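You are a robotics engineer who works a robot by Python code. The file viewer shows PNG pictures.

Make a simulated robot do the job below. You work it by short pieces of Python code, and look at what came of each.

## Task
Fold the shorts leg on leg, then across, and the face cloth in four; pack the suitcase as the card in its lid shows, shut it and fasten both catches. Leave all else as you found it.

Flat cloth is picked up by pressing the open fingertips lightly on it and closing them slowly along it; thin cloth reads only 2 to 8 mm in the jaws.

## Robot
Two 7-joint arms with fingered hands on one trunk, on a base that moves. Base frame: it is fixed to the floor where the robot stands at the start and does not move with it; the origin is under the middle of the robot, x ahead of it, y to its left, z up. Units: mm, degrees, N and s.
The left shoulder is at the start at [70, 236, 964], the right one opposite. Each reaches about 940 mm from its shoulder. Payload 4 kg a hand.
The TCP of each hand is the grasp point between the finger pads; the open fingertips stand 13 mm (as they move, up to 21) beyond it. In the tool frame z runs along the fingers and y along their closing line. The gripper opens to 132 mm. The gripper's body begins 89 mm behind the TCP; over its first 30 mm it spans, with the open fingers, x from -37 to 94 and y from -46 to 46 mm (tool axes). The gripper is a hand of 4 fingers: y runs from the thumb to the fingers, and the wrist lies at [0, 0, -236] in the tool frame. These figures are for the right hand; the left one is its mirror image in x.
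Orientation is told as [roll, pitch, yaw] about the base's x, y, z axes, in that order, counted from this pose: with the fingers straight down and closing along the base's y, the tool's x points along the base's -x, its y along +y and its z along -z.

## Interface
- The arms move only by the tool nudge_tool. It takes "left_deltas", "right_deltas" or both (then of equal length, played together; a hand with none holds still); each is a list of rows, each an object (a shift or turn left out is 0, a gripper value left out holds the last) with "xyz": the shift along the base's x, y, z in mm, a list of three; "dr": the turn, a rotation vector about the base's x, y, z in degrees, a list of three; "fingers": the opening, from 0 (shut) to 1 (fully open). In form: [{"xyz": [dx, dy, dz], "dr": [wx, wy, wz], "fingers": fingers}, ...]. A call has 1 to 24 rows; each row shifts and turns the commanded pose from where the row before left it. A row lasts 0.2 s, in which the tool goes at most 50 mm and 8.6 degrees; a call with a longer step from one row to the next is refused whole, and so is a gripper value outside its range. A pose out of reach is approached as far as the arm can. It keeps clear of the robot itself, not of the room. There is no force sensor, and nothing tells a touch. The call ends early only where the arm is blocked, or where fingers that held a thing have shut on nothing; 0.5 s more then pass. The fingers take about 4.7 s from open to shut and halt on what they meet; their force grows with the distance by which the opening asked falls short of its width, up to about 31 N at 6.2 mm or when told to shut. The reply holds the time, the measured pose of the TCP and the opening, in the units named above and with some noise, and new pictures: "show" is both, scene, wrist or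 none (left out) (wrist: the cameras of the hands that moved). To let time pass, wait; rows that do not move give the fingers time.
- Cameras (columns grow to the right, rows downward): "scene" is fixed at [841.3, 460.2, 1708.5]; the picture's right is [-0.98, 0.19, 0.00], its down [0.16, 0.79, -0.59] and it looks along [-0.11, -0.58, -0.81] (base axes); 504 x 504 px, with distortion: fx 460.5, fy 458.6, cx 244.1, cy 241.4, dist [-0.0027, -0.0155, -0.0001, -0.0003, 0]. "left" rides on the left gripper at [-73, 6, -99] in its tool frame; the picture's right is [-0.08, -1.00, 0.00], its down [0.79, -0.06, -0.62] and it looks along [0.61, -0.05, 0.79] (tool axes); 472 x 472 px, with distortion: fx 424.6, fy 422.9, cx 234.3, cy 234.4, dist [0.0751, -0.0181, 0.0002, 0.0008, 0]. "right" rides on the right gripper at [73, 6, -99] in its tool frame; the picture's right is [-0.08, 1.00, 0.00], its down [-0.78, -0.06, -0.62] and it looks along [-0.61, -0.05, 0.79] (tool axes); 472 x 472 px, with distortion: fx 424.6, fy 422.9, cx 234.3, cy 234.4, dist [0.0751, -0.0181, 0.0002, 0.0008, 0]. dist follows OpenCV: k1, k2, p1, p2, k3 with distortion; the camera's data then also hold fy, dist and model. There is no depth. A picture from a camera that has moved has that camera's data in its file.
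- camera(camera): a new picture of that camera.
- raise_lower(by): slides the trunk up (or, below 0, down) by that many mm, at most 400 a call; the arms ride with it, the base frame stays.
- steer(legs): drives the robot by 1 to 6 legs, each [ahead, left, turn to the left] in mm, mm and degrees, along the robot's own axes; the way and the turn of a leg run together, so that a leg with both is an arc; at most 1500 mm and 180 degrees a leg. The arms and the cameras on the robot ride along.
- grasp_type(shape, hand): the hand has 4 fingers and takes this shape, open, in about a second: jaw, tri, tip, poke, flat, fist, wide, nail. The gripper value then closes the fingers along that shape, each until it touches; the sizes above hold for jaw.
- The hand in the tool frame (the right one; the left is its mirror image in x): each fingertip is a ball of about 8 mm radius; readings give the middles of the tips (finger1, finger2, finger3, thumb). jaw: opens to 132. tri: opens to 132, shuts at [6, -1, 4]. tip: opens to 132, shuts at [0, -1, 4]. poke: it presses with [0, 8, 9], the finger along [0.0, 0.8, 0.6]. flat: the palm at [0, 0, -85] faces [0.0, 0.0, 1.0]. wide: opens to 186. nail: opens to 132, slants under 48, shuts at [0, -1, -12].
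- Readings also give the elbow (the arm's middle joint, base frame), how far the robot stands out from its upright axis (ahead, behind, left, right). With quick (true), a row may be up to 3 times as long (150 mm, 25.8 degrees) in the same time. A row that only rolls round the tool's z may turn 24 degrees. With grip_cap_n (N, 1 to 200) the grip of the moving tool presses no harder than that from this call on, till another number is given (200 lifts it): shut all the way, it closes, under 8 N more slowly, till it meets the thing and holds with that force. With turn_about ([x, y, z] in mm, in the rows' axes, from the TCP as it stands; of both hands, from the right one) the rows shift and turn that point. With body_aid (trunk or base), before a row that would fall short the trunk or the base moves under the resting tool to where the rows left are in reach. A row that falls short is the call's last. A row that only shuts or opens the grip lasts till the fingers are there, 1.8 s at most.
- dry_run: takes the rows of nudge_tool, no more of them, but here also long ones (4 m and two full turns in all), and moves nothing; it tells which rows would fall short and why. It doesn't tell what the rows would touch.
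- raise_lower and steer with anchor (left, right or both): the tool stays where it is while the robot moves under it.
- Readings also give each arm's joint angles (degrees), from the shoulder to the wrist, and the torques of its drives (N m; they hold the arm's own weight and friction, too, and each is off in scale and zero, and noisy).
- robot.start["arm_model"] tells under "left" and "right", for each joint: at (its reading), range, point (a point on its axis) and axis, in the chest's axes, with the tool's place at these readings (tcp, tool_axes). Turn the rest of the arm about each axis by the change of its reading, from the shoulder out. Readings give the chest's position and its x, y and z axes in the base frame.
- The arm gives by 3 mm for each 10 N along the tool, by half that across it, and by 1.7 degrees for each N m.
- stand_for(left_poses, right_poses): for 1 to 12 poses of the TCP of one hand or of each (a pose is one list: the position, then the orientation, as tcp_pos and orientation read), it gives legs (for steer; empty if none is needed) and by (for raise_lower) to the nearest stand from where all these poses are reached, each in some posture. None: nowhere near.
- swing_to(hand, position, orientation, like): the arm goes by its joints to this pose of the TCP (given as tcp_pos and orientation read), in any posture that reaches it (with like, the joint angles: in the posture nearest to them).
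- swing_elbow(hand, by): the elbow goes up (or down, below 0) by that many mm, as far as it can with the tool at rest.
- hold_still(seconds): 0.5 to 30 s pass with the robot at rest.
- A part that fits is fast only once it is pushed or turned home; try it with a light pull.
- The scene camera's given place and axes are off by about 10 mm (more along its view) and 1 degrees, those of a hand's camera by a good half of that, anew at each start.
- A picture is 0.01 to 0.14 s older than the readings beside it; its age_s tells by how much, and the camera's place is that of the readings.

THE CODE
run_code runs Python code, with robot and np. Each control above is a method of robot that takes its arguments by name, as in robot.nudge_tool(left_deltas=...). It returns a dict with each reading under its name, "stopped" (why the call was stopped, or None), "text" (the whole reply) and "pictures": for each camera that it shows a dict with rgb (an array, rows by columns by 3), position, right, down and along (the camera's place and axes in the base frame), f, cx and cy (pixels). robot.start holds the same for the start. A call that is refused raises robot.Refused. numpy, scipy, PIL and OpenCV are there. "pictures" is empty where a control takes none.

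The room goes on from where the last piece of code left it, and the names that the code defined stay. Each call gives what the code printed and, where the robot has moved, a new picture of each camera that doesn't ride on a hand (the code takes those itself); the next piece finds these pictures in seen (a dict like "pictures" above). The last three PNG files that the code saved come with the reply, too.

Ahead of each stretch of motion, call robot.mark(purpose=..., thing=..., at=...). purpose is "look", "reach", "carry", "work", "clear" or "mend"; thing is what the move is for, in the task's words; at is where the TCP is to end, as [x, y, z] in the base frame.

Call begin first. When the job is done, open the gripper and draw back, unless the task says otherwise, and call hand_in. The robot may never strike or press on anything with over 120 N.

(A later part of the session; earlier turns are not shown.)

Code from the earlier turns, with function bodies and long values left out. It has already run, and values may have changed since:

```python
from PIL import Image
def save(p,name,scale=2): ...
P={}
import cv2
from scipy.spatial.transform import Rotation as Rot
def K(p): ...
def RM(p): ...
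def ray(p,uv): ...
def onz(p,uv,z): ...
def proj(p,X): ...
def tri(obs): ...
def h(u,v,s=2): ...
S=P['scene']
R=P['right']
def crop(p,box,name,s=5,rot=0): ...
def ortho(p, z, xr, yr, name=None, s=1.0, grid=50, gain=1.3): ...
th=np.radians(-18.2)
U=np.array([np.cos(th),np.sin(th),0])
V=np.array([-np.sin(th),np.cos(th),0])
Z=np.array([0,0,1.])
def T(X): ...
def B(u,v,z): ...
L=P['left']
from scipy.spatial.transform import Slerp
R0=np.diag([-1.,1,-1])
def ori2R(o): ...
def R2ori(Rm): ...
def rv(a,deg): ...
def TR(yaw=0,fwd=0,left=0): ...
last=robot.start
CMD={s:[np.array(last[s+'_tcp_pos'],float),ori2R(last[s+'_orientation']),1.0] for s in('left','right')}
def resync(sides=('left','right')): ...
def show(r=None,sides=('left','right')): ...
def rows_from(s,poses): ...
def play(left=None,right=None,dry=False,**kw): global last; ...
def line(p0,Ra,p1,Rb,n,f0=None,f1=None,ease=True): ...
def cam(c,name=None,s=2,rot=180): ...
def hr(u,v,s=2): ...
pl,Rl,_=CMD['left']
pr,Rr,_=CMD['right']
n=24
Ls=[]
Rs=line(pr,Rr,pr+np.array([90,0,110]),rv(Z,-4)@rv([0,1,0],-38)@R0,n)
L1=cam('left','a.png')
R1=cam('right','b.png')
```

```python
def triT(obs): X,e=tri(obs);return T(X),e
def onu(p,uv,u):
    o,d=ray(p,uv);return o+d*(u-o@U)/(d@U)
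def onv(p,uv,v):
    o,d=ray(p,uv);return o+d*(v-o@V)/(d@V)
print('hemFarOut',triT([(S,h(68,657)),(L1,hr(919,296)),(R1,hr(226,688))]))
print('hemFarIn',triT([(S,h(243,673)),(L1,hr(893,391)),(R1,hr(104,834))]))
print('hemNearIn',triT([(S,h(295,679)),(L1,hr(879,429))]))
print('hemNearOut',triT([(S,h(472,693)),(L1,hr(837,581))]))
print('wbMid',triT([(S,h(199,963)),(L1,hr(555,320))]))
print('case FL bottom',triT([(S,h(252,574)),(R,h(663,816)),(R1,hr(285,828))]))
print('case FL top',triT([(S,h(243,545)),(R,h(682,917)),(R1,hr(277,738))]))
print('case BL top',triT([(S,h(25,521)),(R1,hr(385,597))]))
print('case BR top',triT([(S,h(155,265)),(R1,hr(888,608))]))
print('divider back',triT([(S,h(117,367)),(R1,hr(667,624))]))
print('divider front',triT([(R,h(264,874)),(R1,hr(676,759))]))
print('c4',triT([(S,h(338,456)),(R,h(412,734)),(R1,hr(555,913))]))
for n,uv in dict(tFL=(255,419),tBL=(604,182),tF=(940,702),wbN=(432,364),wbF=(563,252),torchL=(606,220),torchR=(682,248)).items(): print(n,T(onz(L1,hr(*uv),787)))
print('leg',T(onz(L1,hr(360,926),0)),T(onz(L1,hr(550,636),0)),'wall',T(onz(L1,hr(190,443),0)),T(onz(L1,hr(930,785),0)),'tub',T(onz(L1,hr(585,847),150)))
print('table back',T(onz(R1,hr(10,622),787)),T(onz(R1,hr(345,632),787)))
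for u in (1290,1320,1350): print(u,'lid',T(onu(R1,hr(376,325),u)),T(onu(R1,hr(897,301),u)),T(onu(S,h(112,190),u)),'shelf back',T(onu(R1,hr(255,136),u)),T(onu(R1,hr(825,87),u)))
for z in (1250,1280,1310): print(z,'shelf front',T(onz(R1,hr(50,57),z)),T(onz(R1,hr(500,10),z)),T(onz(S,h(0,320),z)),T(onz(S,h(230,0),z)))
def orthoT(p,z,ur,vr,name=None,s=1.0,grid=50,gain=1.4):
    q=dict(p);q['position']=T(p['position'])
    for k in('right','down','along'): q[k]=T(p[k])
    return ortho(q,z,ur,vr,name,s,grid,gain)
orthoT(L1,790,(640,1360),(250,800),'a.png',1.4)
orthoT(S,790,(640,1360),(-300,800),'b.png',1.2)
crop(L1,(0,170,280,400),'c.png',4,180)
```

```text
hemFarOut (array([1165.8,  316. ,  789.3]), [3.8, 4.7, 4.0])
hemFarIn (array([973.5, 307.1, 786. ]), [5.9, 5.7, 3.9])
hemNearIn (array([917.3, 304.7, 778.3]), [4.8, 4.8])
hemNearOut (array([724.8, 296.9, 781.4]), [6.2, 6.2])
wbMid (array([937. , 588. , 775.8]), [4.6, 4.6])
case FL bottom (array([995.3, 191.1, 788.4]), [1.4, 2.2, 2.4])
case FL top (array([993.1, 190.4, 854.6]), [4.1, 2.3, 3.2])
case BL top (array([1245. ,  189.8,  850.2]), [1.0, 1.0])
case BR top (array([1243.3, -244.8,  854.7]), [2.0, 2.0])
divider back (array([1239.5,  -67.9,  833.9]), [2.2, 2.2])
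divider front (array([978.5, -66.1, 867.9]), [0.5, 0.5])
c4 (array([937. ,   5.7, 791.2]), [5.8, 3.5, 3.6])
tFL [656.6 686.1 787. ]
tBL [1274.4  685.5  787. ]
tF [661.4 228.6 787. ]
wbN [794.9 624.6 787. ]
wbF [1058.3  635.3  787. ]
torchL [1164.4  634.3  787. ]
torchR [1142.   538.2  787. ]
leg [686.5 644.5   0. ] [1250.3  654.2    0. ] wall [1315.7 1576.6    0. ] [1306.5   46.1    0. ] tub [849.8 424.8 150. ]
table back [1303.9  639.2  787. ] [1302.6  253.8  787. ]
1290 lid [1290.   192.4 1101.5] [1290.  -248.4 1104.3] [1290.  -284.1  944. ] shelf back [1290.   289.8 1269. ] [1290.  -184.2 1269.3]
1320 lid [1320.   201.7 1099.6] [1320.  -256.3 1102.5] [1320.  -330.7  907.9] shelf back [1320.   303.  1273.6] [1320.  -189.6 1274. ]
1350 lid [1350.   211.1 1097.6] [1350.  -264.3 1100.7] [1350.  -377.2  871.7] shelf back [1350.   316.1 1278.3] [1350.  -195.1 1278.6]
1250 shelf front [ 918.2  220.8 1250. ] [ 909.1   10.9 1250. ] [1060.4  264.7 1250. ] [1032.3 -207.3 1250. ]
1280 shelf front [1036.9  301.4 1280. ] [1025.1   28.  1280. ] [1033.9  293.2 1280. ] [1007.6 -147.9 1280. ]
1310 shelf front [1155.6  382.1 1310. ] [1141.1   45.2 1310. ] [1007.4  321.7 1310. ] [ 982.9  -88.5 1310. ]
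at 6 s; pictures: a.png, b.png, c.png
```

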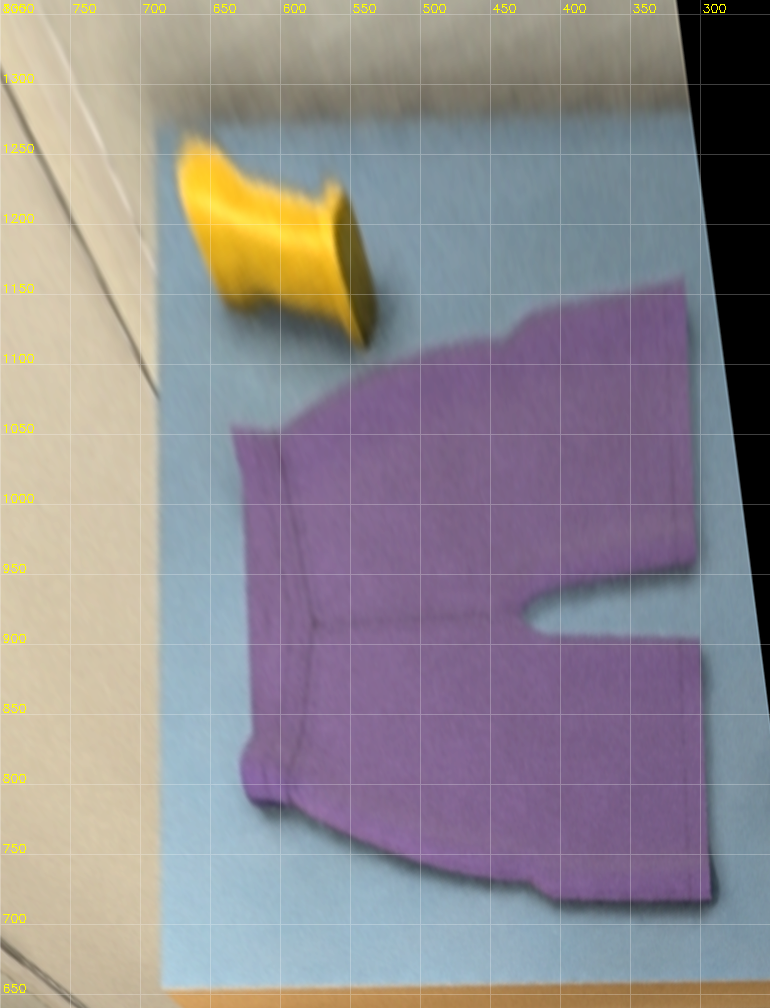

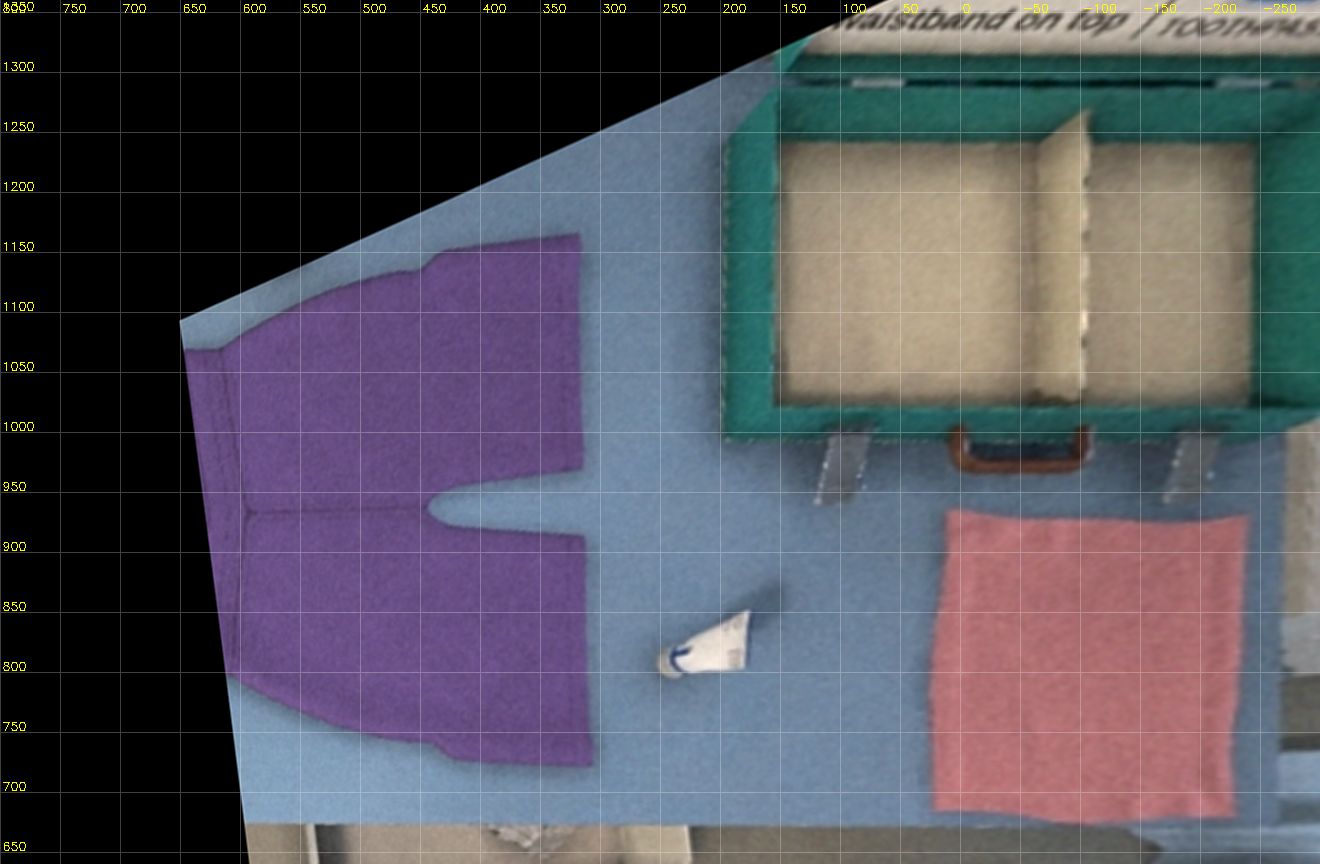

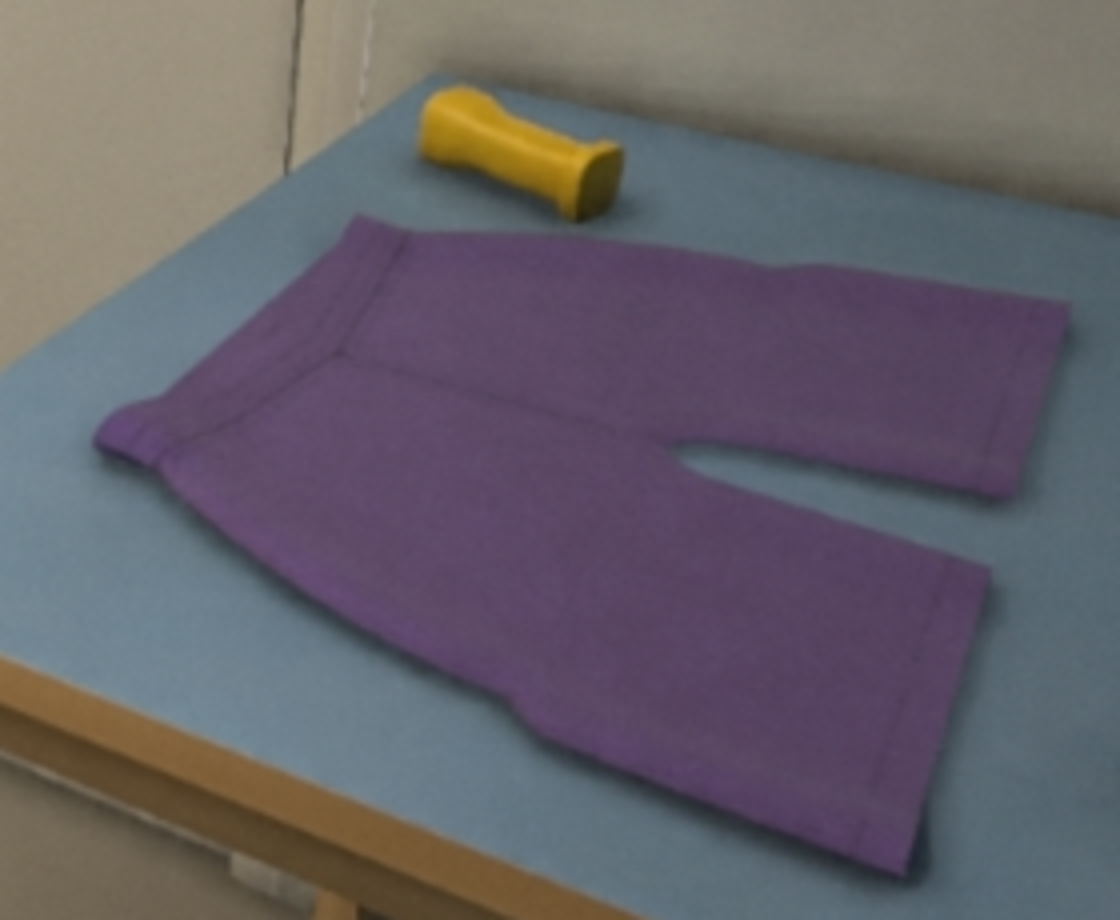

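```python
for a,b in [((742,700),(750,120)),((790,604),(845,270)),((780,820),(540,103)),((915,897),(382,238)),((730,712),(728,88)),((768,835),(535,77))]:
    print(tri([(S,h(*a)),(L,h(*b))]))
print('tub rim',[T(onz(S,h(*a),150)) for a in [(575,650),(582,800),(588,925),(580,941),(565,946),(495,943)]])
print('tub rim R',[T(onz(R,h(*a),150)) for a in [(928,10),(880,130),(822,280),(790,302),(400,265),(375,230),(381,10)]])
print('tub rim L1',[T(onz(L1,hr(*a),150)) for a in [(538,940),(568,858),(595,844),(830,942)]])
AM=robot.start['arm_model']
def fk(s,q,full=False):
    m=AM[s];Rm=np.eye(3);t=np.zeros(3);pts=[];ax=[]
    for a0,p,a,qq in zip(m['at'],m['point'],m['axis'],q):
        p=np.array(p);a=np.array(a)/np.linalg.norm(a);pts.append(Rm@p+t);ax.append(Rm@a)
        r=Rot.from_rotvec(a*np.radians(qq-a0)).as_matrix();t=Rm@(p-r@p)+t;Rm=Rm@r
    X=Rm@np.array(m['tcp'])+t;A=Rm@np.array(m['tool_axes']).T
    return (X,A,np.array(pts),np.array(ax)) if full else (X,A)
def chest(r=None):
    r=r or last;return np.array(r['chest position']),np.array(r['chest axes']).T
for s in('left','right'):
    c,C=chest();X,A,pts,ax=fk(s,last[s+'_joint angles'],True);print(C@X+c,last[s+'_tcp_pos'])
    ds=[]
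    for q4 in (2,10,20,30,40,60,90):
        q=list(AM[s]['at']);q[3]=q4;_,_,pts,_=fk(s,q,True);ds.append(round(np.linalg.norm(pts[5]-pts[1])))
    print(ds)
crop(S,(230,300,330,490),'a.png',5)
```

```text
(array([ 237.1, -141.1,   62.5]), [7.4, 7.4])
(array([ 125.7, -253. ,  195.1]), [5.6, 5.6])
(array([240.5,  91.8,  49.7]), [5.3, 5.3])
(array([110.3, 267.9, 153.9]), [6.6, 6.6])
(array([ 276.3, -105.6,   89.3]), [0.1, 0.1])
(array([248.8,  95.9, -20.8]), [2.9, 2.9])
tub rim [array([590.6, -74.4, 150. ]), array([560. , 200.4, 150. ]), array([538.2, 392.6, 150. ]), array([549. , 416.9, 150. ]), array([571.4, 426.7, 150. ]), array([678.4, 435.7, 150. ])]
tub rim R [array([557.4, 412.5, 150. ]), array([668.6, 428.6, 150. ]), array([839.8, 455. , 150. ]), array([874.9, 431.8, 150. ]), array([936.5, -44. , 150. ]), array([900.5, -80.2, 150. ]), array([ 676.6, -110.9,  150. ])]
tub rim L1 [array([725.8, 425.4, 150. ]), array([826.5, 436.5, 150. ]), array([859.8, 416.1, 150. ]), array([900. , 149.5, 150. ])]
[ 464.1  217.9 1066.1] [467.1, 218.3, 1064.0]
[646, 648, 646, 639, 628, 591, 504]
[ 599.2 -222.7 1120.1] [602.3, -222.3, 1118.4]
[642, 644, 642, 636, 624, 588, 502]
at 6 s; pictures: a.png
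```

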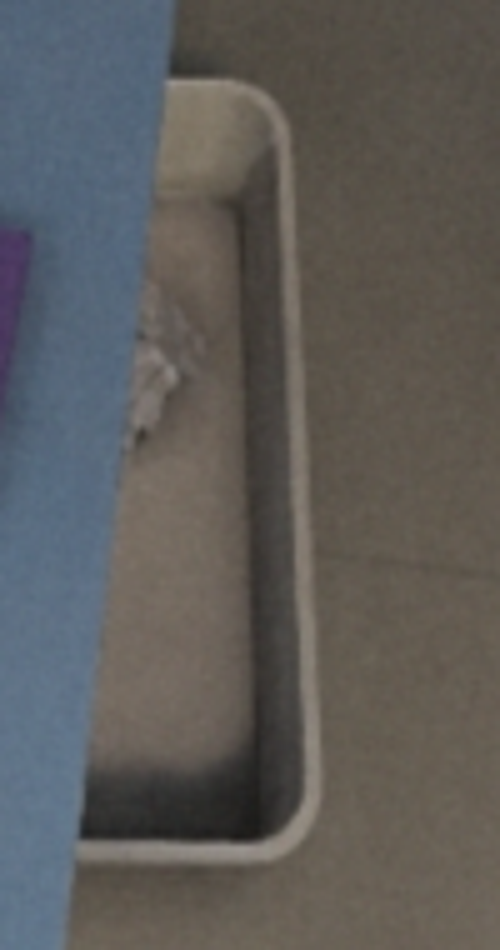

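```python
ims=[orthoT(p,0,(-700,1400),(-900,1500),None,0.45,200) for p in (S,L,L1)]
m=np.zeros_like(ims[0])
for im in ims: k=(im.min(-1)>66)&(im.max(-1)>70)|(im.max(-1)>66); m[k]=im[k]
Image.fromarray(m).save('a.png')
src=np.float32([hr(376,325),hr(897,301),hr(888,598),hr(386,589)]);dst=np.float32([[0,0],[440*2.4,0],[440*2.4,252*2.4],[0,252*2.4]])
Image.fromarray(np.clip(cv2.warpPerspective(R1['rgb'],cv2.getPerspectiveTransform(src,dst),(1056,605),flags=cv2.INTER_CUBIC)*1.8,0,255).astype(np.uint8)).save('b.png')
crop(R1,(0,0,360,140),'c.png',4,180)
```

```text
at 6 s; pictures: a.png, b.png, c.png
```

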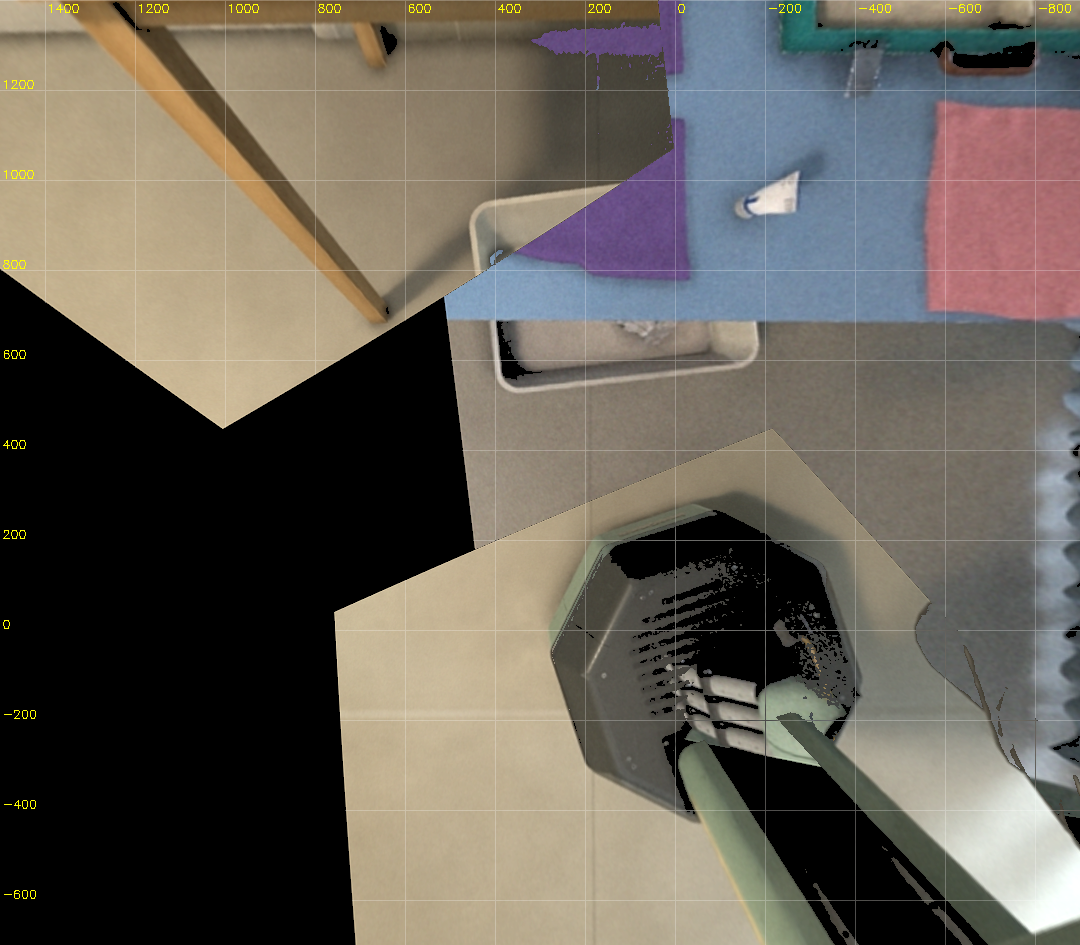

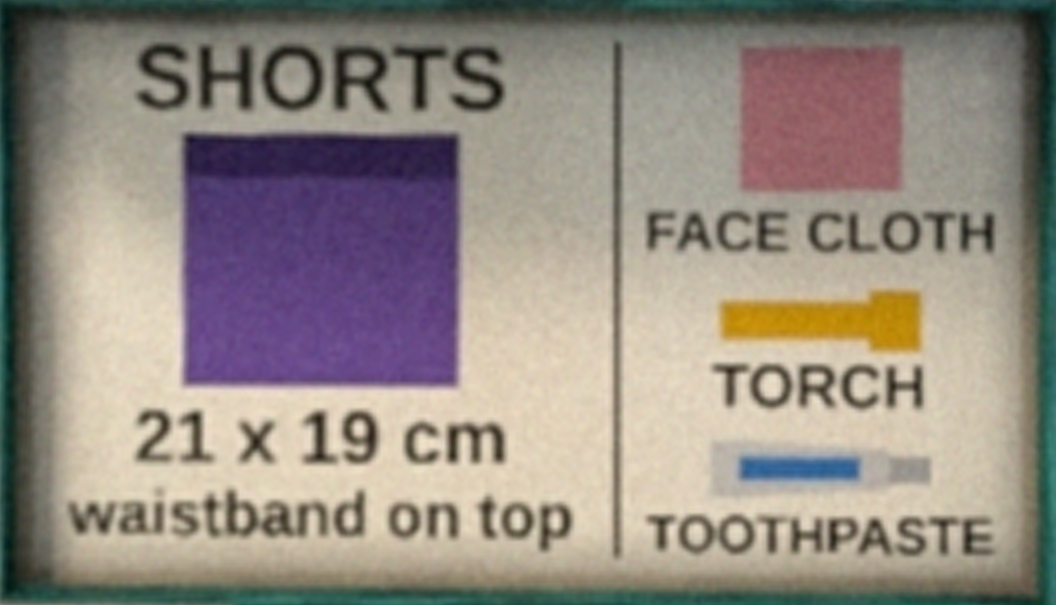

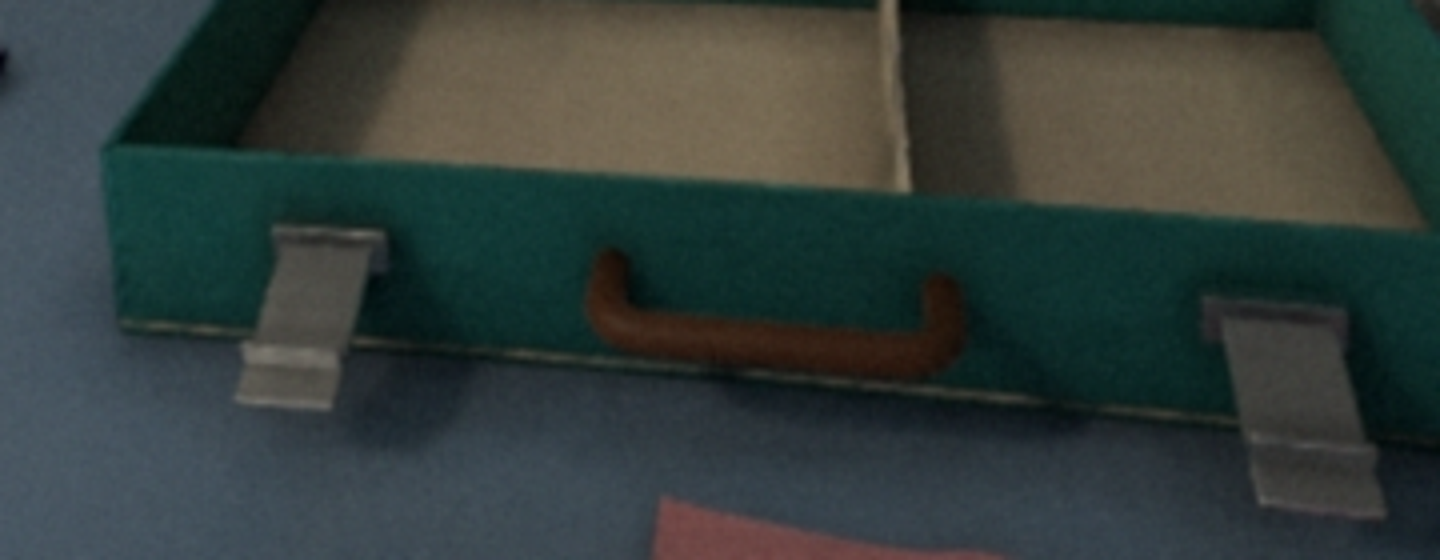

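```python
from scipy.optimize import least_squares
def ik(s,Xw,Rw,base,zc,q0,w=0.02):
    "base=(u0,v0,phi) in table terms"
    C=rv(Z,base[2]-18.2) if abs(base[2]-18.2)>1e-9 else np.eye(3);c=B(base[0],base[1],zc)
    X=C.T@(Xw-c);A=C.T@Rw;lim=np.array(AM[s]['range']);lo,hi=lim[:,0]+2,lim[:,1]-2
    q0=np.clip(q0,lo+.1,hi-.1)
    def f(q):
        x,a=fk(s,q);return np.r_[x-X,4*Rot.from_matrix(a@A.T).as_rotvec(degrees=True),w*(q-q0)]
    r=least_squares(f,q0,bounds=(lo,hi));x,a,pts,_=fk(s,r.x,True)
    return r.x,round(float(np.linalg.norm(r.fun[:6])),1),T(C@pts[3]+c)
base=(370,690,4)
for zc in (1030,):
  for s,yaw,pts in (('right',-90,[(742,345,800,4),(938,347,990,10),(1150,350,815,20),(1180,350,815,30)]),('left',90,[(812,605,800,4),(930,608,915,10),(1050,612,815,20),(1080,612,815,30)]),('left',270,[(812,605,800,4),(930,608,915,10),(1050,612,815,20),(1080,612,815,30)])):
    q=np.array(last[s+'_joint angles'])
    q[6]+={-90:90,90:-90,270:80}[yaw]
    for u,v,z,t in pts:
        q,e,el=ik(s,B(u,v,z),TR(yaw,t),base,zc,q);print(s,yaw,(u,v,z,t),q,e,el)
```

```text
right -90 (742, 345, 800, 4) [ 154.    71.3 -145.   138.6  -82.    13.5  153.4] 15.9 [ 554.8  142.5 1134.5]
right -90 (938, 347, 990, 10) [ 152.4   43.5 -139.6   92.2  -81.4   34.3  128.9] 0.0 [ 612.4  245.9 1255.6]
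right -90 (1150, 350, 815, 20) [ 116.1   30.2 -139.5   57.8  -51.8   26.6  128.5] 0.0 [ 752.7  323.2 1146.6]
right -90 (1180, 350, 815, 30) [ 115.6   34.3 -137.2   63.1  -43.8   15.2  130.9] 0.0 [ 744.5  301.5 1139.6]
left 90 (812, 605, 800, 4) [ 124.8   -8.8 -112.4   96.7  -58.8   27.2   13. ] 0.0 [ 710.3  868.  1214.7]
left 90 (930, 608, 915, 10) [ 134.6  -14.4 -121.8   72.5  -58.8   43.9   -4. ] 0.0 [ 673.6  834.7 1251.1]
left 90 (1050, 612, 815, 20) [ 116.5  -21.  -131.7   53.2  -54.1   30.3  -11.7] 0.0 [ 721.8  803.9 1153.4]
left 90 (1080, 612, 815, 30) [ 116.3  -19.9 -132.    57.4  -50.4   17.9   -8.2] 0.0 [ 724.2  810.1 1153.8]
left 270 (812, 605, 800, 4) [109.2  -8.3 -98.6  82.  -82.   21.7 170. ] 37.7 [ 747.   871.5 1138.7]
left 270 (930, 608, 915, 10) [ 122.9  -12.3 -104.2   64.3  -82.    28.7  162. ] 0.0 [ 710.4  845.9 1205.5]
left 270 (1050, 612, 815, 20) [ 110.2  -19.3 -118.7   46.4  -67.1   20.2  156.2] 0.0 [ 733.7  810.1 1127.1]
left 270 (1080, 612, 815, 30) [ 110.   -16.9 -119.    52.8  -61.4    8.3  160.8] 0.0 [ 738.3  824.  1128.2]
at 6 s; pictures: none, as the robot has not moved
```

```python
pl,Rl,_=CMD['left']
Ls=line(pl,Rl,pl+np.array([0,0,0.]),rv(Z,256)@rv([0,1,0],-6)@R0,11)
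robot.mark(purpose='look',thing='floor on the way to the shorts',at=[float(x) for x in Ls[-1][0]])
play(Ls);show(sides=('left',))
L2=cam('left','a.png')
orthoT(L2,0,(-300,1200),(0,1600),'b.png',0.6,100)
base=(370,690,4)
for zc in (900,963,1000,1060,1120):
  for s,yaw,pts in (('right',-90,[(742,345,800,4),(1150,350,815,20)]),('left',90,[(812,605,800,4),(1050,612,815,20)])):
    q=np.array(last[s+'_joint angles']);q[6]={-90:140,90:0}[yaw]
    for u,v,z,t in pts:
        q,e,el=ik(s,B(u,v,z),TR(yaw,t),base,zc,q,0.005);print(zc,s,yaw,(u,v,z,t),q,e,el)
```

```text
t 8.3 stopped None base [1.2, -2.0, 0.1] chest z 963.4
  left T [ 375.5  351.4 1062.3] err [-2.  -3.1 -1.2] 12.8 gap 131.9 q [167.1, 15.4, -145.5, 86.1, -85.3, 72.4, 100.1] elbow [  65.4  348.9 1289.1]
     tau [11.73, -2.0, 2.79, -7.21, 0.2, 0.01, -0.05] tips [[-23.0, 74.2, 4.7], [0.1, 73.6, 5.9], [23.0, 73.9, 4.9], [0.2, -75.9, 4.3]]
900 right -90 (742, 345, 800, 4) [ 168.    55.1 -145.   131.   -82.    35.4  151.7] 41.5 [ 541.4  190.5 1104.1]
900 right -90 (1150, 350, 815, 20) [ 124.9   22.8 -145.    46.5  -60.9   41.5  121.8] 0.0 [ 743.6  361.8 1067.5]
900 left 90 (812, 605, 800, 4) [ 143.1   -7.8 -113.3   92.8  -54.8   47.1   11.6] 0.0 [ 638.8  868.9 1165.7]
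900 left 90 (1050, 612, 815, 20) [ 126.9  -21.  -128.9   47.2  -61.5   41.7  -19.3] 7.5 [ 693.7  801.  1075.2]
963 right -90 (742, 345, 800, 4) [ 164.4   63.4 -145.   137.8  -82.    25.6  155.5] 27.6 [ 544.8  162.8 1122.2]
963 right -90 (1150, 350, 815, 20) [ 122.7   26.7 -145.    55.4  -53.3   34.7  128.6] 0.0 [ 743.9  339.7 1114.8]
963 left 90 (812, 605, 800, 4) [ 137.2   -8.8 -115.2   96.5  -51.6   38.9   15.3] 0.0 [ 664.9  865.1 1204. ]
963 left 90 (1050, 612, 815, 20) [ 117.1  -21.  -120.5   43.2  -69.4   29.   -25.8] 1.0 [ 717.4  800.2 1093.2]
1000 right -90 (742, 345, 800, 4) [ 158.7   67.6 -145.   138.5  -82.    19.   154.8] 21.9 [ 553.   151.6 1130.2]
1000 right -90 (1150, 350, 815, 20) [ 120.4   28.1 -145.    58.1  -49.8   31.4  130.9] 0.0 [ 747.4  332.1 1138.2]
1000 left 90 (812, 605, 800, 4) [ 133.7   -9.9 -116.9   97.7  -50.    34.3   16.7] 0.0 [ 679.3  860.1 1223.9]
1000 left 90 (1050, 612, 815, 20) [ 118.4  -21.  -129.8   51.2  -57.3   32.4  -14.5] 0.0 [ 716.9  802.9 1133.9]
1060 right -90 (742, 345, 800, 4) [ 149.6   75.6 -145.   138.7  -82.     7.8  151.3] 8.3 [ 551.1  133.7 1137.4]
1060 right -90 (1150, 350, 815, 20) [ 114.6   29.9 -142.8   59.4  -46.5   25.9  131.9] 0.0 [ 756.   323.5 1168.1]
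1060 left 90 (812, 605, 800, 4) [ 127.5  -12.2 -120.2   98.2  -47.8   27.4   17.9] 0.0 [ 700.8  849.  1251.9]
1060 left 90 (1050, 612, 815, 20) [ 113.4  -21.  -132.1   53.4  -53.1   27.3  -11.2] 0.0 [ 728.2  804.5 1167.3]
1120 right -90 (742, 345, 800, 4) [ 138.6   79.7 -145.   137.2  -77.7   -3.   147.6] 0.0 [ 548.9  126.9 1163.6]
1120 right -90 (1150, 350, 815, 20) [ 107.4   31.  -139.3   58.   -44.3   21.2  131. ] 0.0 [ 765.   319.7 1191.1]
1120 left 90 (812, 605, 800, 4) [ 120.8  -14.8 -124.2   96.8  -45.9   21.3   18.1] 0.0 [ 719.2  836.1 1274.7]
1120 left 90 (1050, 612, 815, 20) [ 105.3  -21.  -130.8   50.5  -54.    20.3  -13.9] 0.0 [ 739.9  804.9 1184.7]
at 8 s; pictures: scene, a.png, b.png
```

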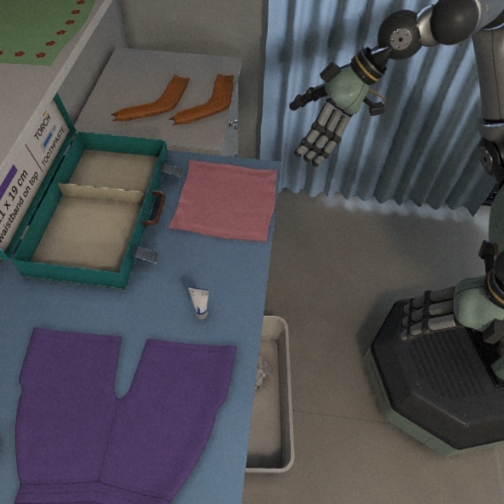

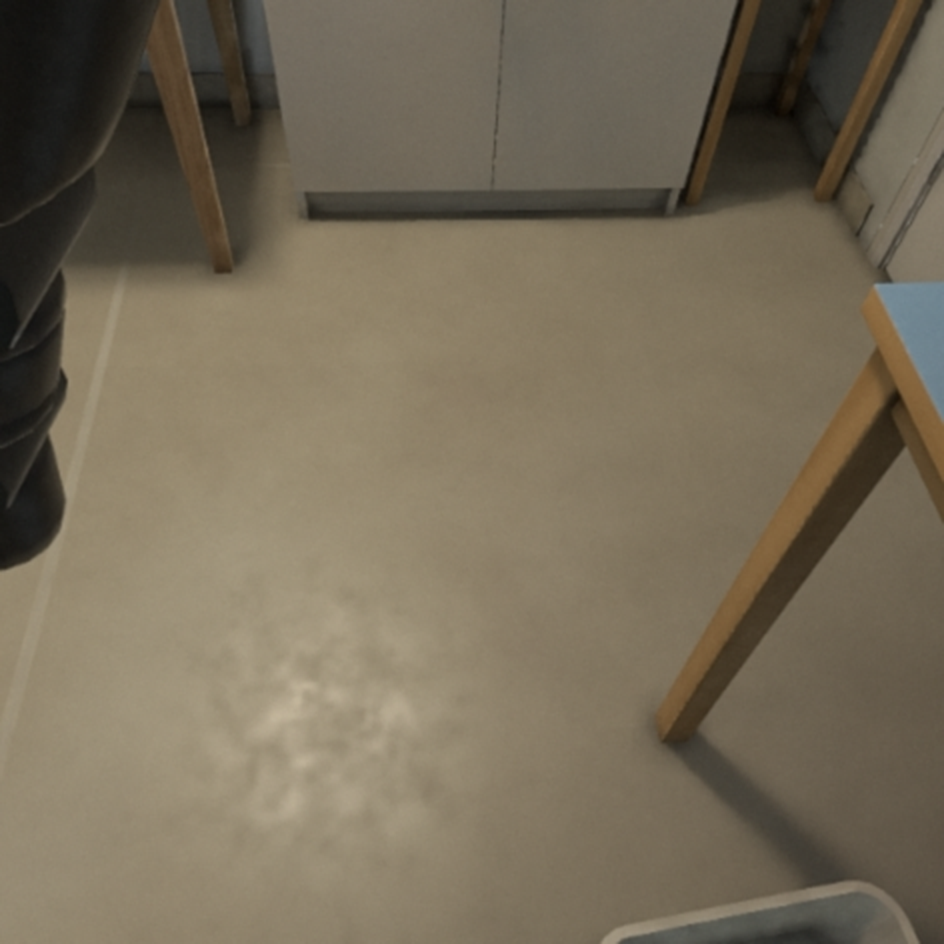

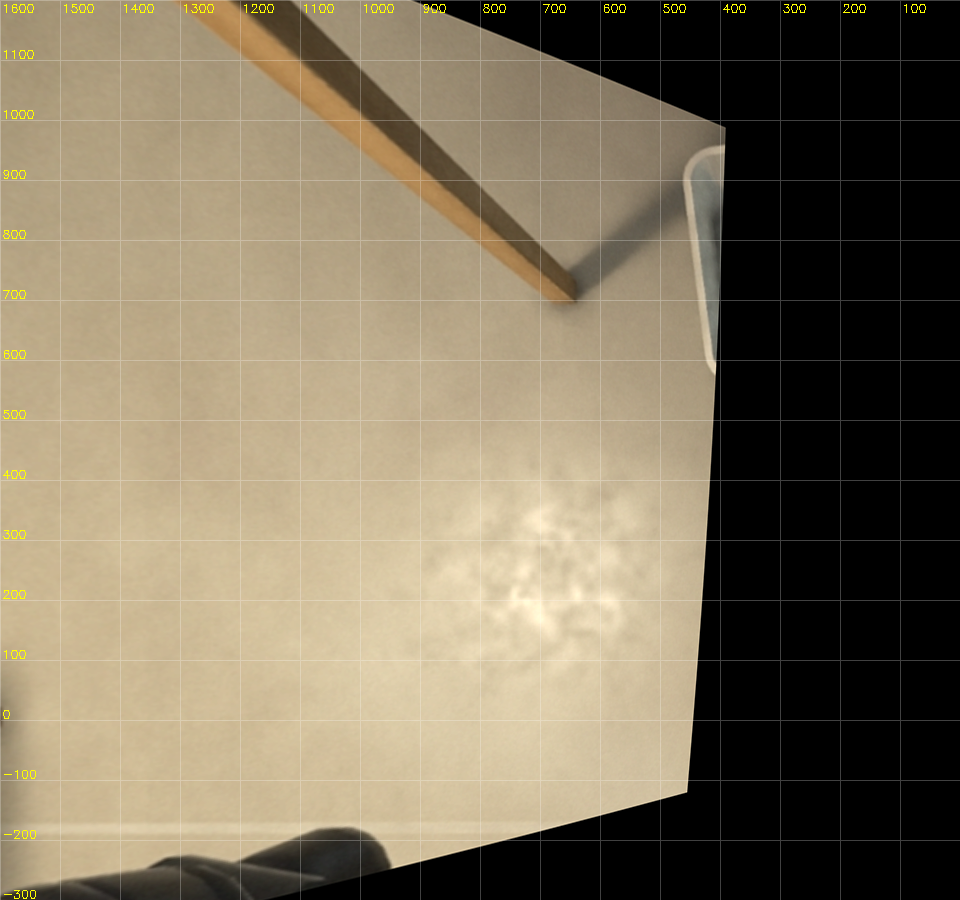

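```python
print(last['text'])
print('leg',T(onz(L2,hr(660,738),0)),T(onz(L2,hr(684,742),0)),'corner',T(onz(L2,hr(875,284),787)),triT([(L1,hr(255,419)),(L2,hr(875,284))]))
print('tub',[T(onz(L2,hr(*a),150)) for a in [(603,940),(625,926),(850,881)]])
def octa(base,ap=285):
    a=np.radians(np.arange(8)*45+base[2]);return np.c_[np.cos(a),np.sin(a)],ap
OBS=np.array([(538,393),(543,408),(551,419),(571,428),(678,438),(560,200),(590,-74),(600,-95),(680,-112),(690,635),(690,680),(690,-250),(690,-210)]+[(538+(590-538)*t,393+(-74-393)*t) for t in np.linspace(0,1,12)],float)
def clearance(base):
    n,ap=octa(base);d=((OBS-np.array(base[:2]))@n.T).max(1)-ap;return round(d.min()),OBS[d.argmin()]
for base in [(370,690,0),(375,690,4),(375,690,8),(375,670,4),(380,700,4)]:
  print(base,clearance(base))
  for zc in (1060,1100):
    out=[]
    for s,yaw,p in (('right',-90,(1150,350,815)),('left',90,(1050,612,815))):
      for t in range(4,32,2):
        q=np.array([107,31,-139,58,-44,21,131.]) if s=='right' else np.array([105,-20,-130,50,-54,20,-14.])
        q,e,el=ik(s,B(*p),TR(yaw,t),base,zc,q,0.005)
        if e<0.5 and q[3]>25: out.append((s,t,q));break
    print('  ',zc,out)
```

```text
clock: 8.3
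left_tcp_pos: [466.5, 216.5, 1062.3]
left_orientation: [2.6, -2.7, -116.3]
left_finger_gap: 131.9
left_shape: jaw
left_fingertips: [[-23.0, 74.2, 4.7], [0.1, 73.6, 5.9], [23.0, 73.9, 4.9], [0.2, -75.9, 4.3]]
left_joint angles: [167.1, 15.4, -145.5, 86.1, -85.3, 72.4, 100.1]
left_joint torques: [11.73, -2.0, 2.79, -7.21, 0.2, 0.01, -0.05]
left_elbow: [171.1, 311.0, 1289.1]
left hand out of reach, approached as far as the arm can: row 9 (row 9: joint 1, 3, 5 at its end (1 is at the shoulder); short by 2.0 mm and 3.0 degrees)
right_tcp_pos: [603.1, -222.1, 1119.0]
right_orientation: [-0.1, -38.1, -3.9]
right_finger_gap: 131.9
right_shape: jaw
right_fingertips: [[23.0, 73.6, 4.3], [0.3, 74.4, 5.2], [-22.6, 73.4, 4.9], [-0.3, -74.6, 3.7]]
right_joint angles: [162.1, 26.8, -126.9, 88.8, -73.1, 28.9, 59.1]
right_joint torques: [12.42, -2.96, 5.24, -6.27, 0.64, -0.57, -0.05]
right_elbow: [187.0, -370.0, 1264.2]
left joints allow a turn about the tool's z of: [270.0, -70.0]
trunk travel left (down, up): [-443.0, 497.0]
robot x, y, heading: [1.2, -2.0, 0.1]
stands out: [640.0, 290.0, 390.0, 450.0]
chest position: [2.6, -0.1, 963.4]
chest axes: [[1.0, 0.0, -0.0027], [0.0, 1.0, 0.0002], [0.0027, -0.0002, 1.0]]
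leg [696.1 646.1   0. ] [728.1 639.3   0. ] corner [670.4 690.5 787. ] (array([709.6, 742.2, 736.8]), [1.8, 1.8])
tub [array([552.2, 394.7, 150. ]), array([577.4, 406.1, 150. ]), array([830.4, 438.3, 150. ])]
(370, 690, 0) (35, array([551., 419.]))
   1060 [('right', 14, array([ 106.3,   15.4, -145. ,   36.6,  -52.2,   42.5,  125.2])), ('left', 12, array([ 110.1,  -19.3, -133.3,   44.4,  -59.7,   37.2,  -19.1]))]
   1100 [('right', 14, array([ 103.2,   16.1, -145. ,   37.8,  -48.1,   39.9,  127.9])), ('left', 10, array([ 105.7,  -21. , -137.7,   41.2,  -56.2,   39.4,  -17.8]))]
(375, 690, 4) (25, array([690., 635.]))
   1060 [('right', 10, array([ 106.1,   19. , -145. ,   34.6,  -59.1,   44.8,  119.6])), ('left', 18, array([ 111.2,  -20.8, -128.4,   49.9,  -58.3,   27.2,  -16.2]))]
   1100 [('right', 10, array([ 103.5,   20.1, -145. ,   37.1,  -54. ,   42.1,  123.5])), ('left', 18, array([ 106.8,  -21. , -129.1,   49.3,  -56.8,   23.6,  -15.9]))]
(375, 690, 8) (19, array([551., 419.]))
   1060 [('right', 8, array([ 107.8,   24.4, -145. ,   37.2,  -62.2,   43.8,  117.6])), ('left', 24, array([ 100.3,  -21. , -102.2,   43. ,  -73. ,   -1.9,  -32.5]))]
   1100 [('right', 6, array([  99.7,   20.8, -145. ,   26.4,  -63.5,   47.6,  113.6])), ('left', 24, array([  96.5,  -21. , -104.5,   43.3,  -69.8,   -3.7,  -32. ]))]
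(375, 670, 4) (12, array([551., 419.]))
   1060 [('right', 10, array([ 107.4,   18.3, -145. ,   38. ,  -57.8,   43.7,  123.2])), ('left', 14, array([ 110.9,  -20.1, -130.6,   47.4,  -58.8,   33.3,  -19.2]))]
   1100 [('right', 8, array([  99.7,   14.8, -145. ,   27.4,  -59.5,   47. ,  119.1])), ('left', 14, array([ 106.8,  -20.2, -131.5,   47.2,  -56.8,   29.9,  -18.3]))]
(380, 700, 4) (20, array([690., 635.]))
   1060 [('right', 10, array([ 107.5,   21. , -145. ,   37.7,  -58.3,   43.5,  120. ])), ('left', 18, array([ 105.8,  -21. , -116.6,   43. ,  -69.2,   17.7,  -26. ]))]
   1100 [('right', 8, array([  99.9,   17.6, -145. ,   27.5,  -59.7,   46.9,  116.4])), ('left', 18, array([ 101.9,  -21. , -118.3,   43.4,  -66.3,   15.1,  -24.8]))]
at 8 s; pictures: none, as the robot has not moved
```

```python
def basenow(r=None):
    x,y,hd=(r or last)['robot x, y, heading'];t=T([x,y,0]);return (t[0],t[1],hd+18.2)
def leg(a,b):
    d=B(b[0]-a[0],b[1]-a[1],0)[:2];dt=b[2]-a[2];m=np.radians(a[2]-18.2+dt/2)
    k=np.sinc(np.radians(dt)/2/np.pi);Rm=np.array([[np.cos(m),np.sin(m)],[-np.sin(m),np.cos(m)]])
    e=Rm@d/k;return [float(e[0]),float(e[1]),float(dt)]
def drive(*targets,**kw):
    global last
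    a=basenow();legs=[]
    for b in targets: legs.append(leg(a,b));a=b
    last=robot.steer(legs=legs,**kw);resync()
    print(legs,'->',np.array(basenow()),clearance(basenow()),last['stopped']);extra();return last
KEYS=('clock','left_tcp','right_tcp','left_ori','right_ori','left_finger','right_finger','left_shape','right_shape','left_joint','right_joint','left_elbow','right_elbow','trunk travel','robot x','stands out','chest','left joints allow','right joints allow','at ')
def extra(r=None):
    ls=[l for l in (r or last)['text'].split('\n') if l and not l.startswith(KEYS)]
    if ls: print('  NOTE:',' | '.join(ls))
    return ls
def play(left=None,right=None,dry=False,**kw):
    global last
    seq={k:v for k,v in (('left',left),('right',right)) if v}
    n=max(len(v) for v in seq.values())
    for k in seq: seq[k]=list(seq[k])+[(seq[k][-1][0],seq[k][-1][1],None)]*(n-len(seq[k]))
    if dry:
        idx=np.unique(np.linspace(0,n-1,min(n,24)).round().astype(int))
        r=robot.dry_run(**{k+'_deltas':rows_from(k,[v[i] for i in idx]) for k,v in seq.items()});print('\n'.join(l for l in r['text'].split('\n') if 'fingertips at' not in l));return r['text'].startswith('every row')
    nc=int(np.ceil(n/24));step=int(np.ceil(n/nc))
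    for i in range(0,n,step):
        r=robot.nudge_tool(**{k+'_deltas':rows_from(k,v[i:i+step]) for k,v in seq.items()},**kw);last=r
        for k,v in seq.items():
            q=v[i:i+step];CMD[k][0]=q[-1][0].copy();CMD[k][1]=q[-1][1].copy()
            fs=[x[2] for x in q if x[2] is not None]
            if fs: CMD[k][2]=fs[-1]
        ex=extra(r)
        if r['stopped'] or any('out of reach' in l for l in ex):
            print('STOPPED',r['stopped'],'in rows from',i);resync(tuple(seq));return False
    return True
print([clearance((200*t,600*t,18.2*(1-t)))[0] for t in np.linspace(0,1,8)],[clearance((200+170*t,600+90*t,0))[0] for t in np.linspace(0,1,6)])
robot.mark(purpose='reach',thing='shorts',at=[float(x) for x in B(803,378,1118)])
drive((200,600,0));show()
L3=cam('left','a.png');R3=cam('right','b.png')
```

```text
[261, 233, 199, 169, 138, 105, 76, 91] [91, 80, 69, 57, 46, 35]
[[292.60940823835676, 564.7450778483577, -18.3]] -> [198.7 606.4   0. ] (97, array([551., 419.])) None
t 12.3 stopped None base [378.2, 514.0, -18.2] chest z 963.2
  left T [ 665.5  824.5 1061.9] err [0. 0. 0.] 0.0 gap 131.9 q [167.1, 15.4, -145.6, 86.2, -85.3, 72.5, 100.1] elbow [ 369.   917.1 1289.1]
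     tau [11.79, -1.94, 3.24, -6.67, 0.1, 0.02, 0.02] tips [[-23.0, 74.2, 4.7], [0.1, 73.6, 5.9], [23.0, 73.9, 4.9], [0.2, -75.9, 4.3]]
  right T [ 803.6  385.9 1118.6] err [0. 0. 0.] 0.0 gap 131.9 q [162.1, 26.8, -126.9, 88.7, -73.1, 28.9, 59.1] elbow [ 387.5  236.9 1264.1]
     tau [12.79, -3.11, 5.32, -5.99, 0.57, -0.58, 0.0] tips [[23.0, 73.6, 4.3], [0.3, 74.4, 5.2], [-22.6, 73.4, 4.9], [-0.3, -74.6, 3.7]]
at 12 s; pictures: scene, a.png, b.png
```

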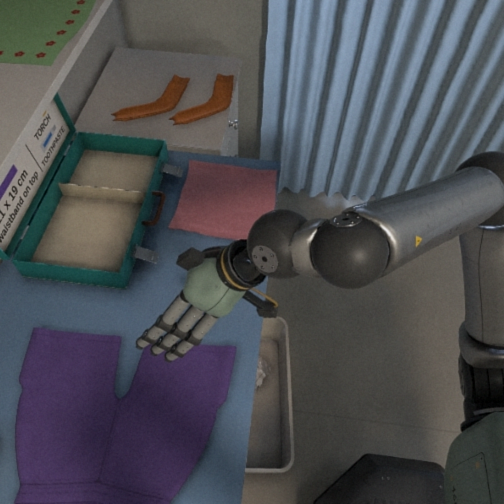

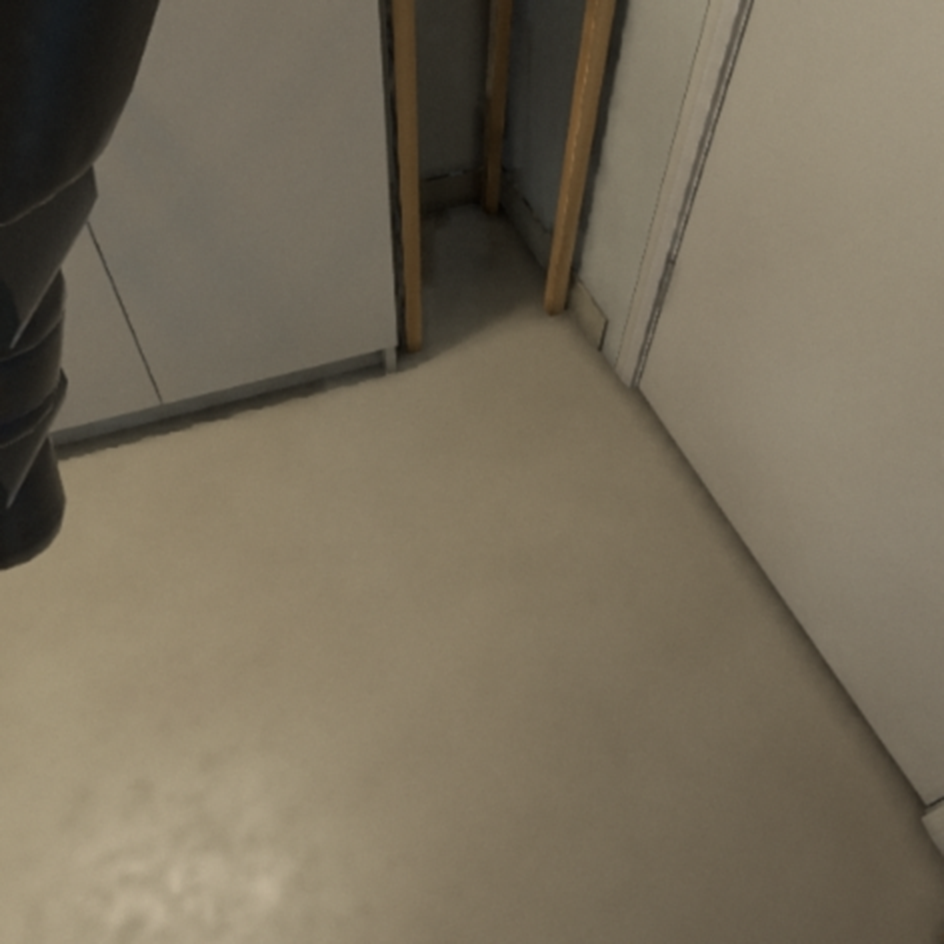

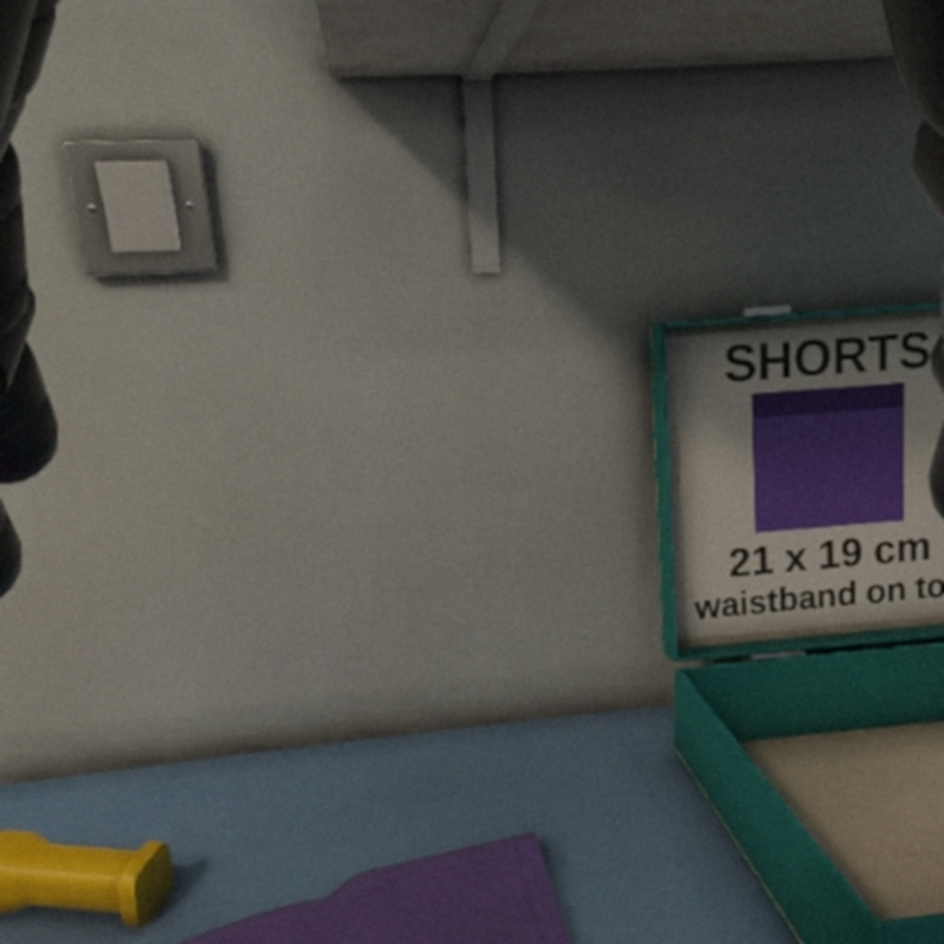

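```python
print('shelf BL',triT([(R1,hr(158,141)),(R3,hr(335,77))]),'bracket bottom',triT([(R1,hr(267,280)),(R3,hr(487,273))]))
print('lid TL',triT([(R1,hr(376,325)),(R3,hr(651,324))]),'lug',triT([(R1,hr(459,316)),(R3,hr(767,311))]))
print('case BL top',triT([(S,h(25,521)),(R1,hr(385,597)),(R3,hr(677,672))]))
print('hemFarOut',triT([(S,h(68,657)),(L1,hr(919,296)),(R1,hr(226,688)),(R3,hr(538,833))]))
robot.mark(purpose='reach',thing='shorts',at=[float(x) for x in B(973,470,1118)])
drive((368,690,0))
R4=cam('right','b.png')
last=robot.raise_lower(by=140,anchor='both');extra();show();resync()
```

```text
shelf BL (array([1334.1,  407.2, 1277.6]), [0.7, 0.7]) bracket bottom (array([1324.3,  308.9, 1144.6]), [0.7, 0.7])
lid TL (array([1295.5,  194.1, 1101.6]), [0.4, 0.4]) lug (array([1283.1,  112.5, 1107.3]), [0.2, 0.2])
case BL top (array([1245.3,  190.1,  849.4]), [0.6, 1.5, 1.0])
hemFarOut (array([1165.2,  315.4,  789.3]), [4.3, 4.1, 4.4, 1.8])
[[169.26071822866393, 83.58929933500222, 0.0]] -> [370.6 689.2   0.2] (33, array([551., 419.])) None
t 17.0 stopped None base [567.2, 539.1, -18.0] chest z 1103.1
  left T [ 835.2  908.5 1061.3] err [ 0.5  0.4 -1.2] 0.4 gap 131.9 q [156.7, 34.0, -133.1, 109.8, -70.8, 49.2, 128.7] elbow [ 576.7 1102.3 1370.9]
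     tau [11.69, -3.8, 5.93, -5.39, 0.28, -0.15, 0.02] tips [[-23.0, 74.2, 4.7], [0.1, 73.6, 5.9], [23.0, 73.9, 4.9], [0.2, -75.9, 4.3]]
  right T [ 971.9  469.3 1118.4] err [ 0.6 -0.1 -0.8] 0.1 gap 131.9 q [154.6, 35.9, -127.3, 110.5, -65.7, 11.9, 73.1] elbow [ 583.   272.7 1363. ]
     tau [12.84, -3.65, 6.85, -5.28, 0.48, -0.7, 0.0] tips [[23.0, 73.6, 4.3], [0.3, 74.4, 5.2], [-22.6, 73.4, 4.9], [-0.3, -74.6, 3.7]]
at 17 s; pictures: scene, b.png
```

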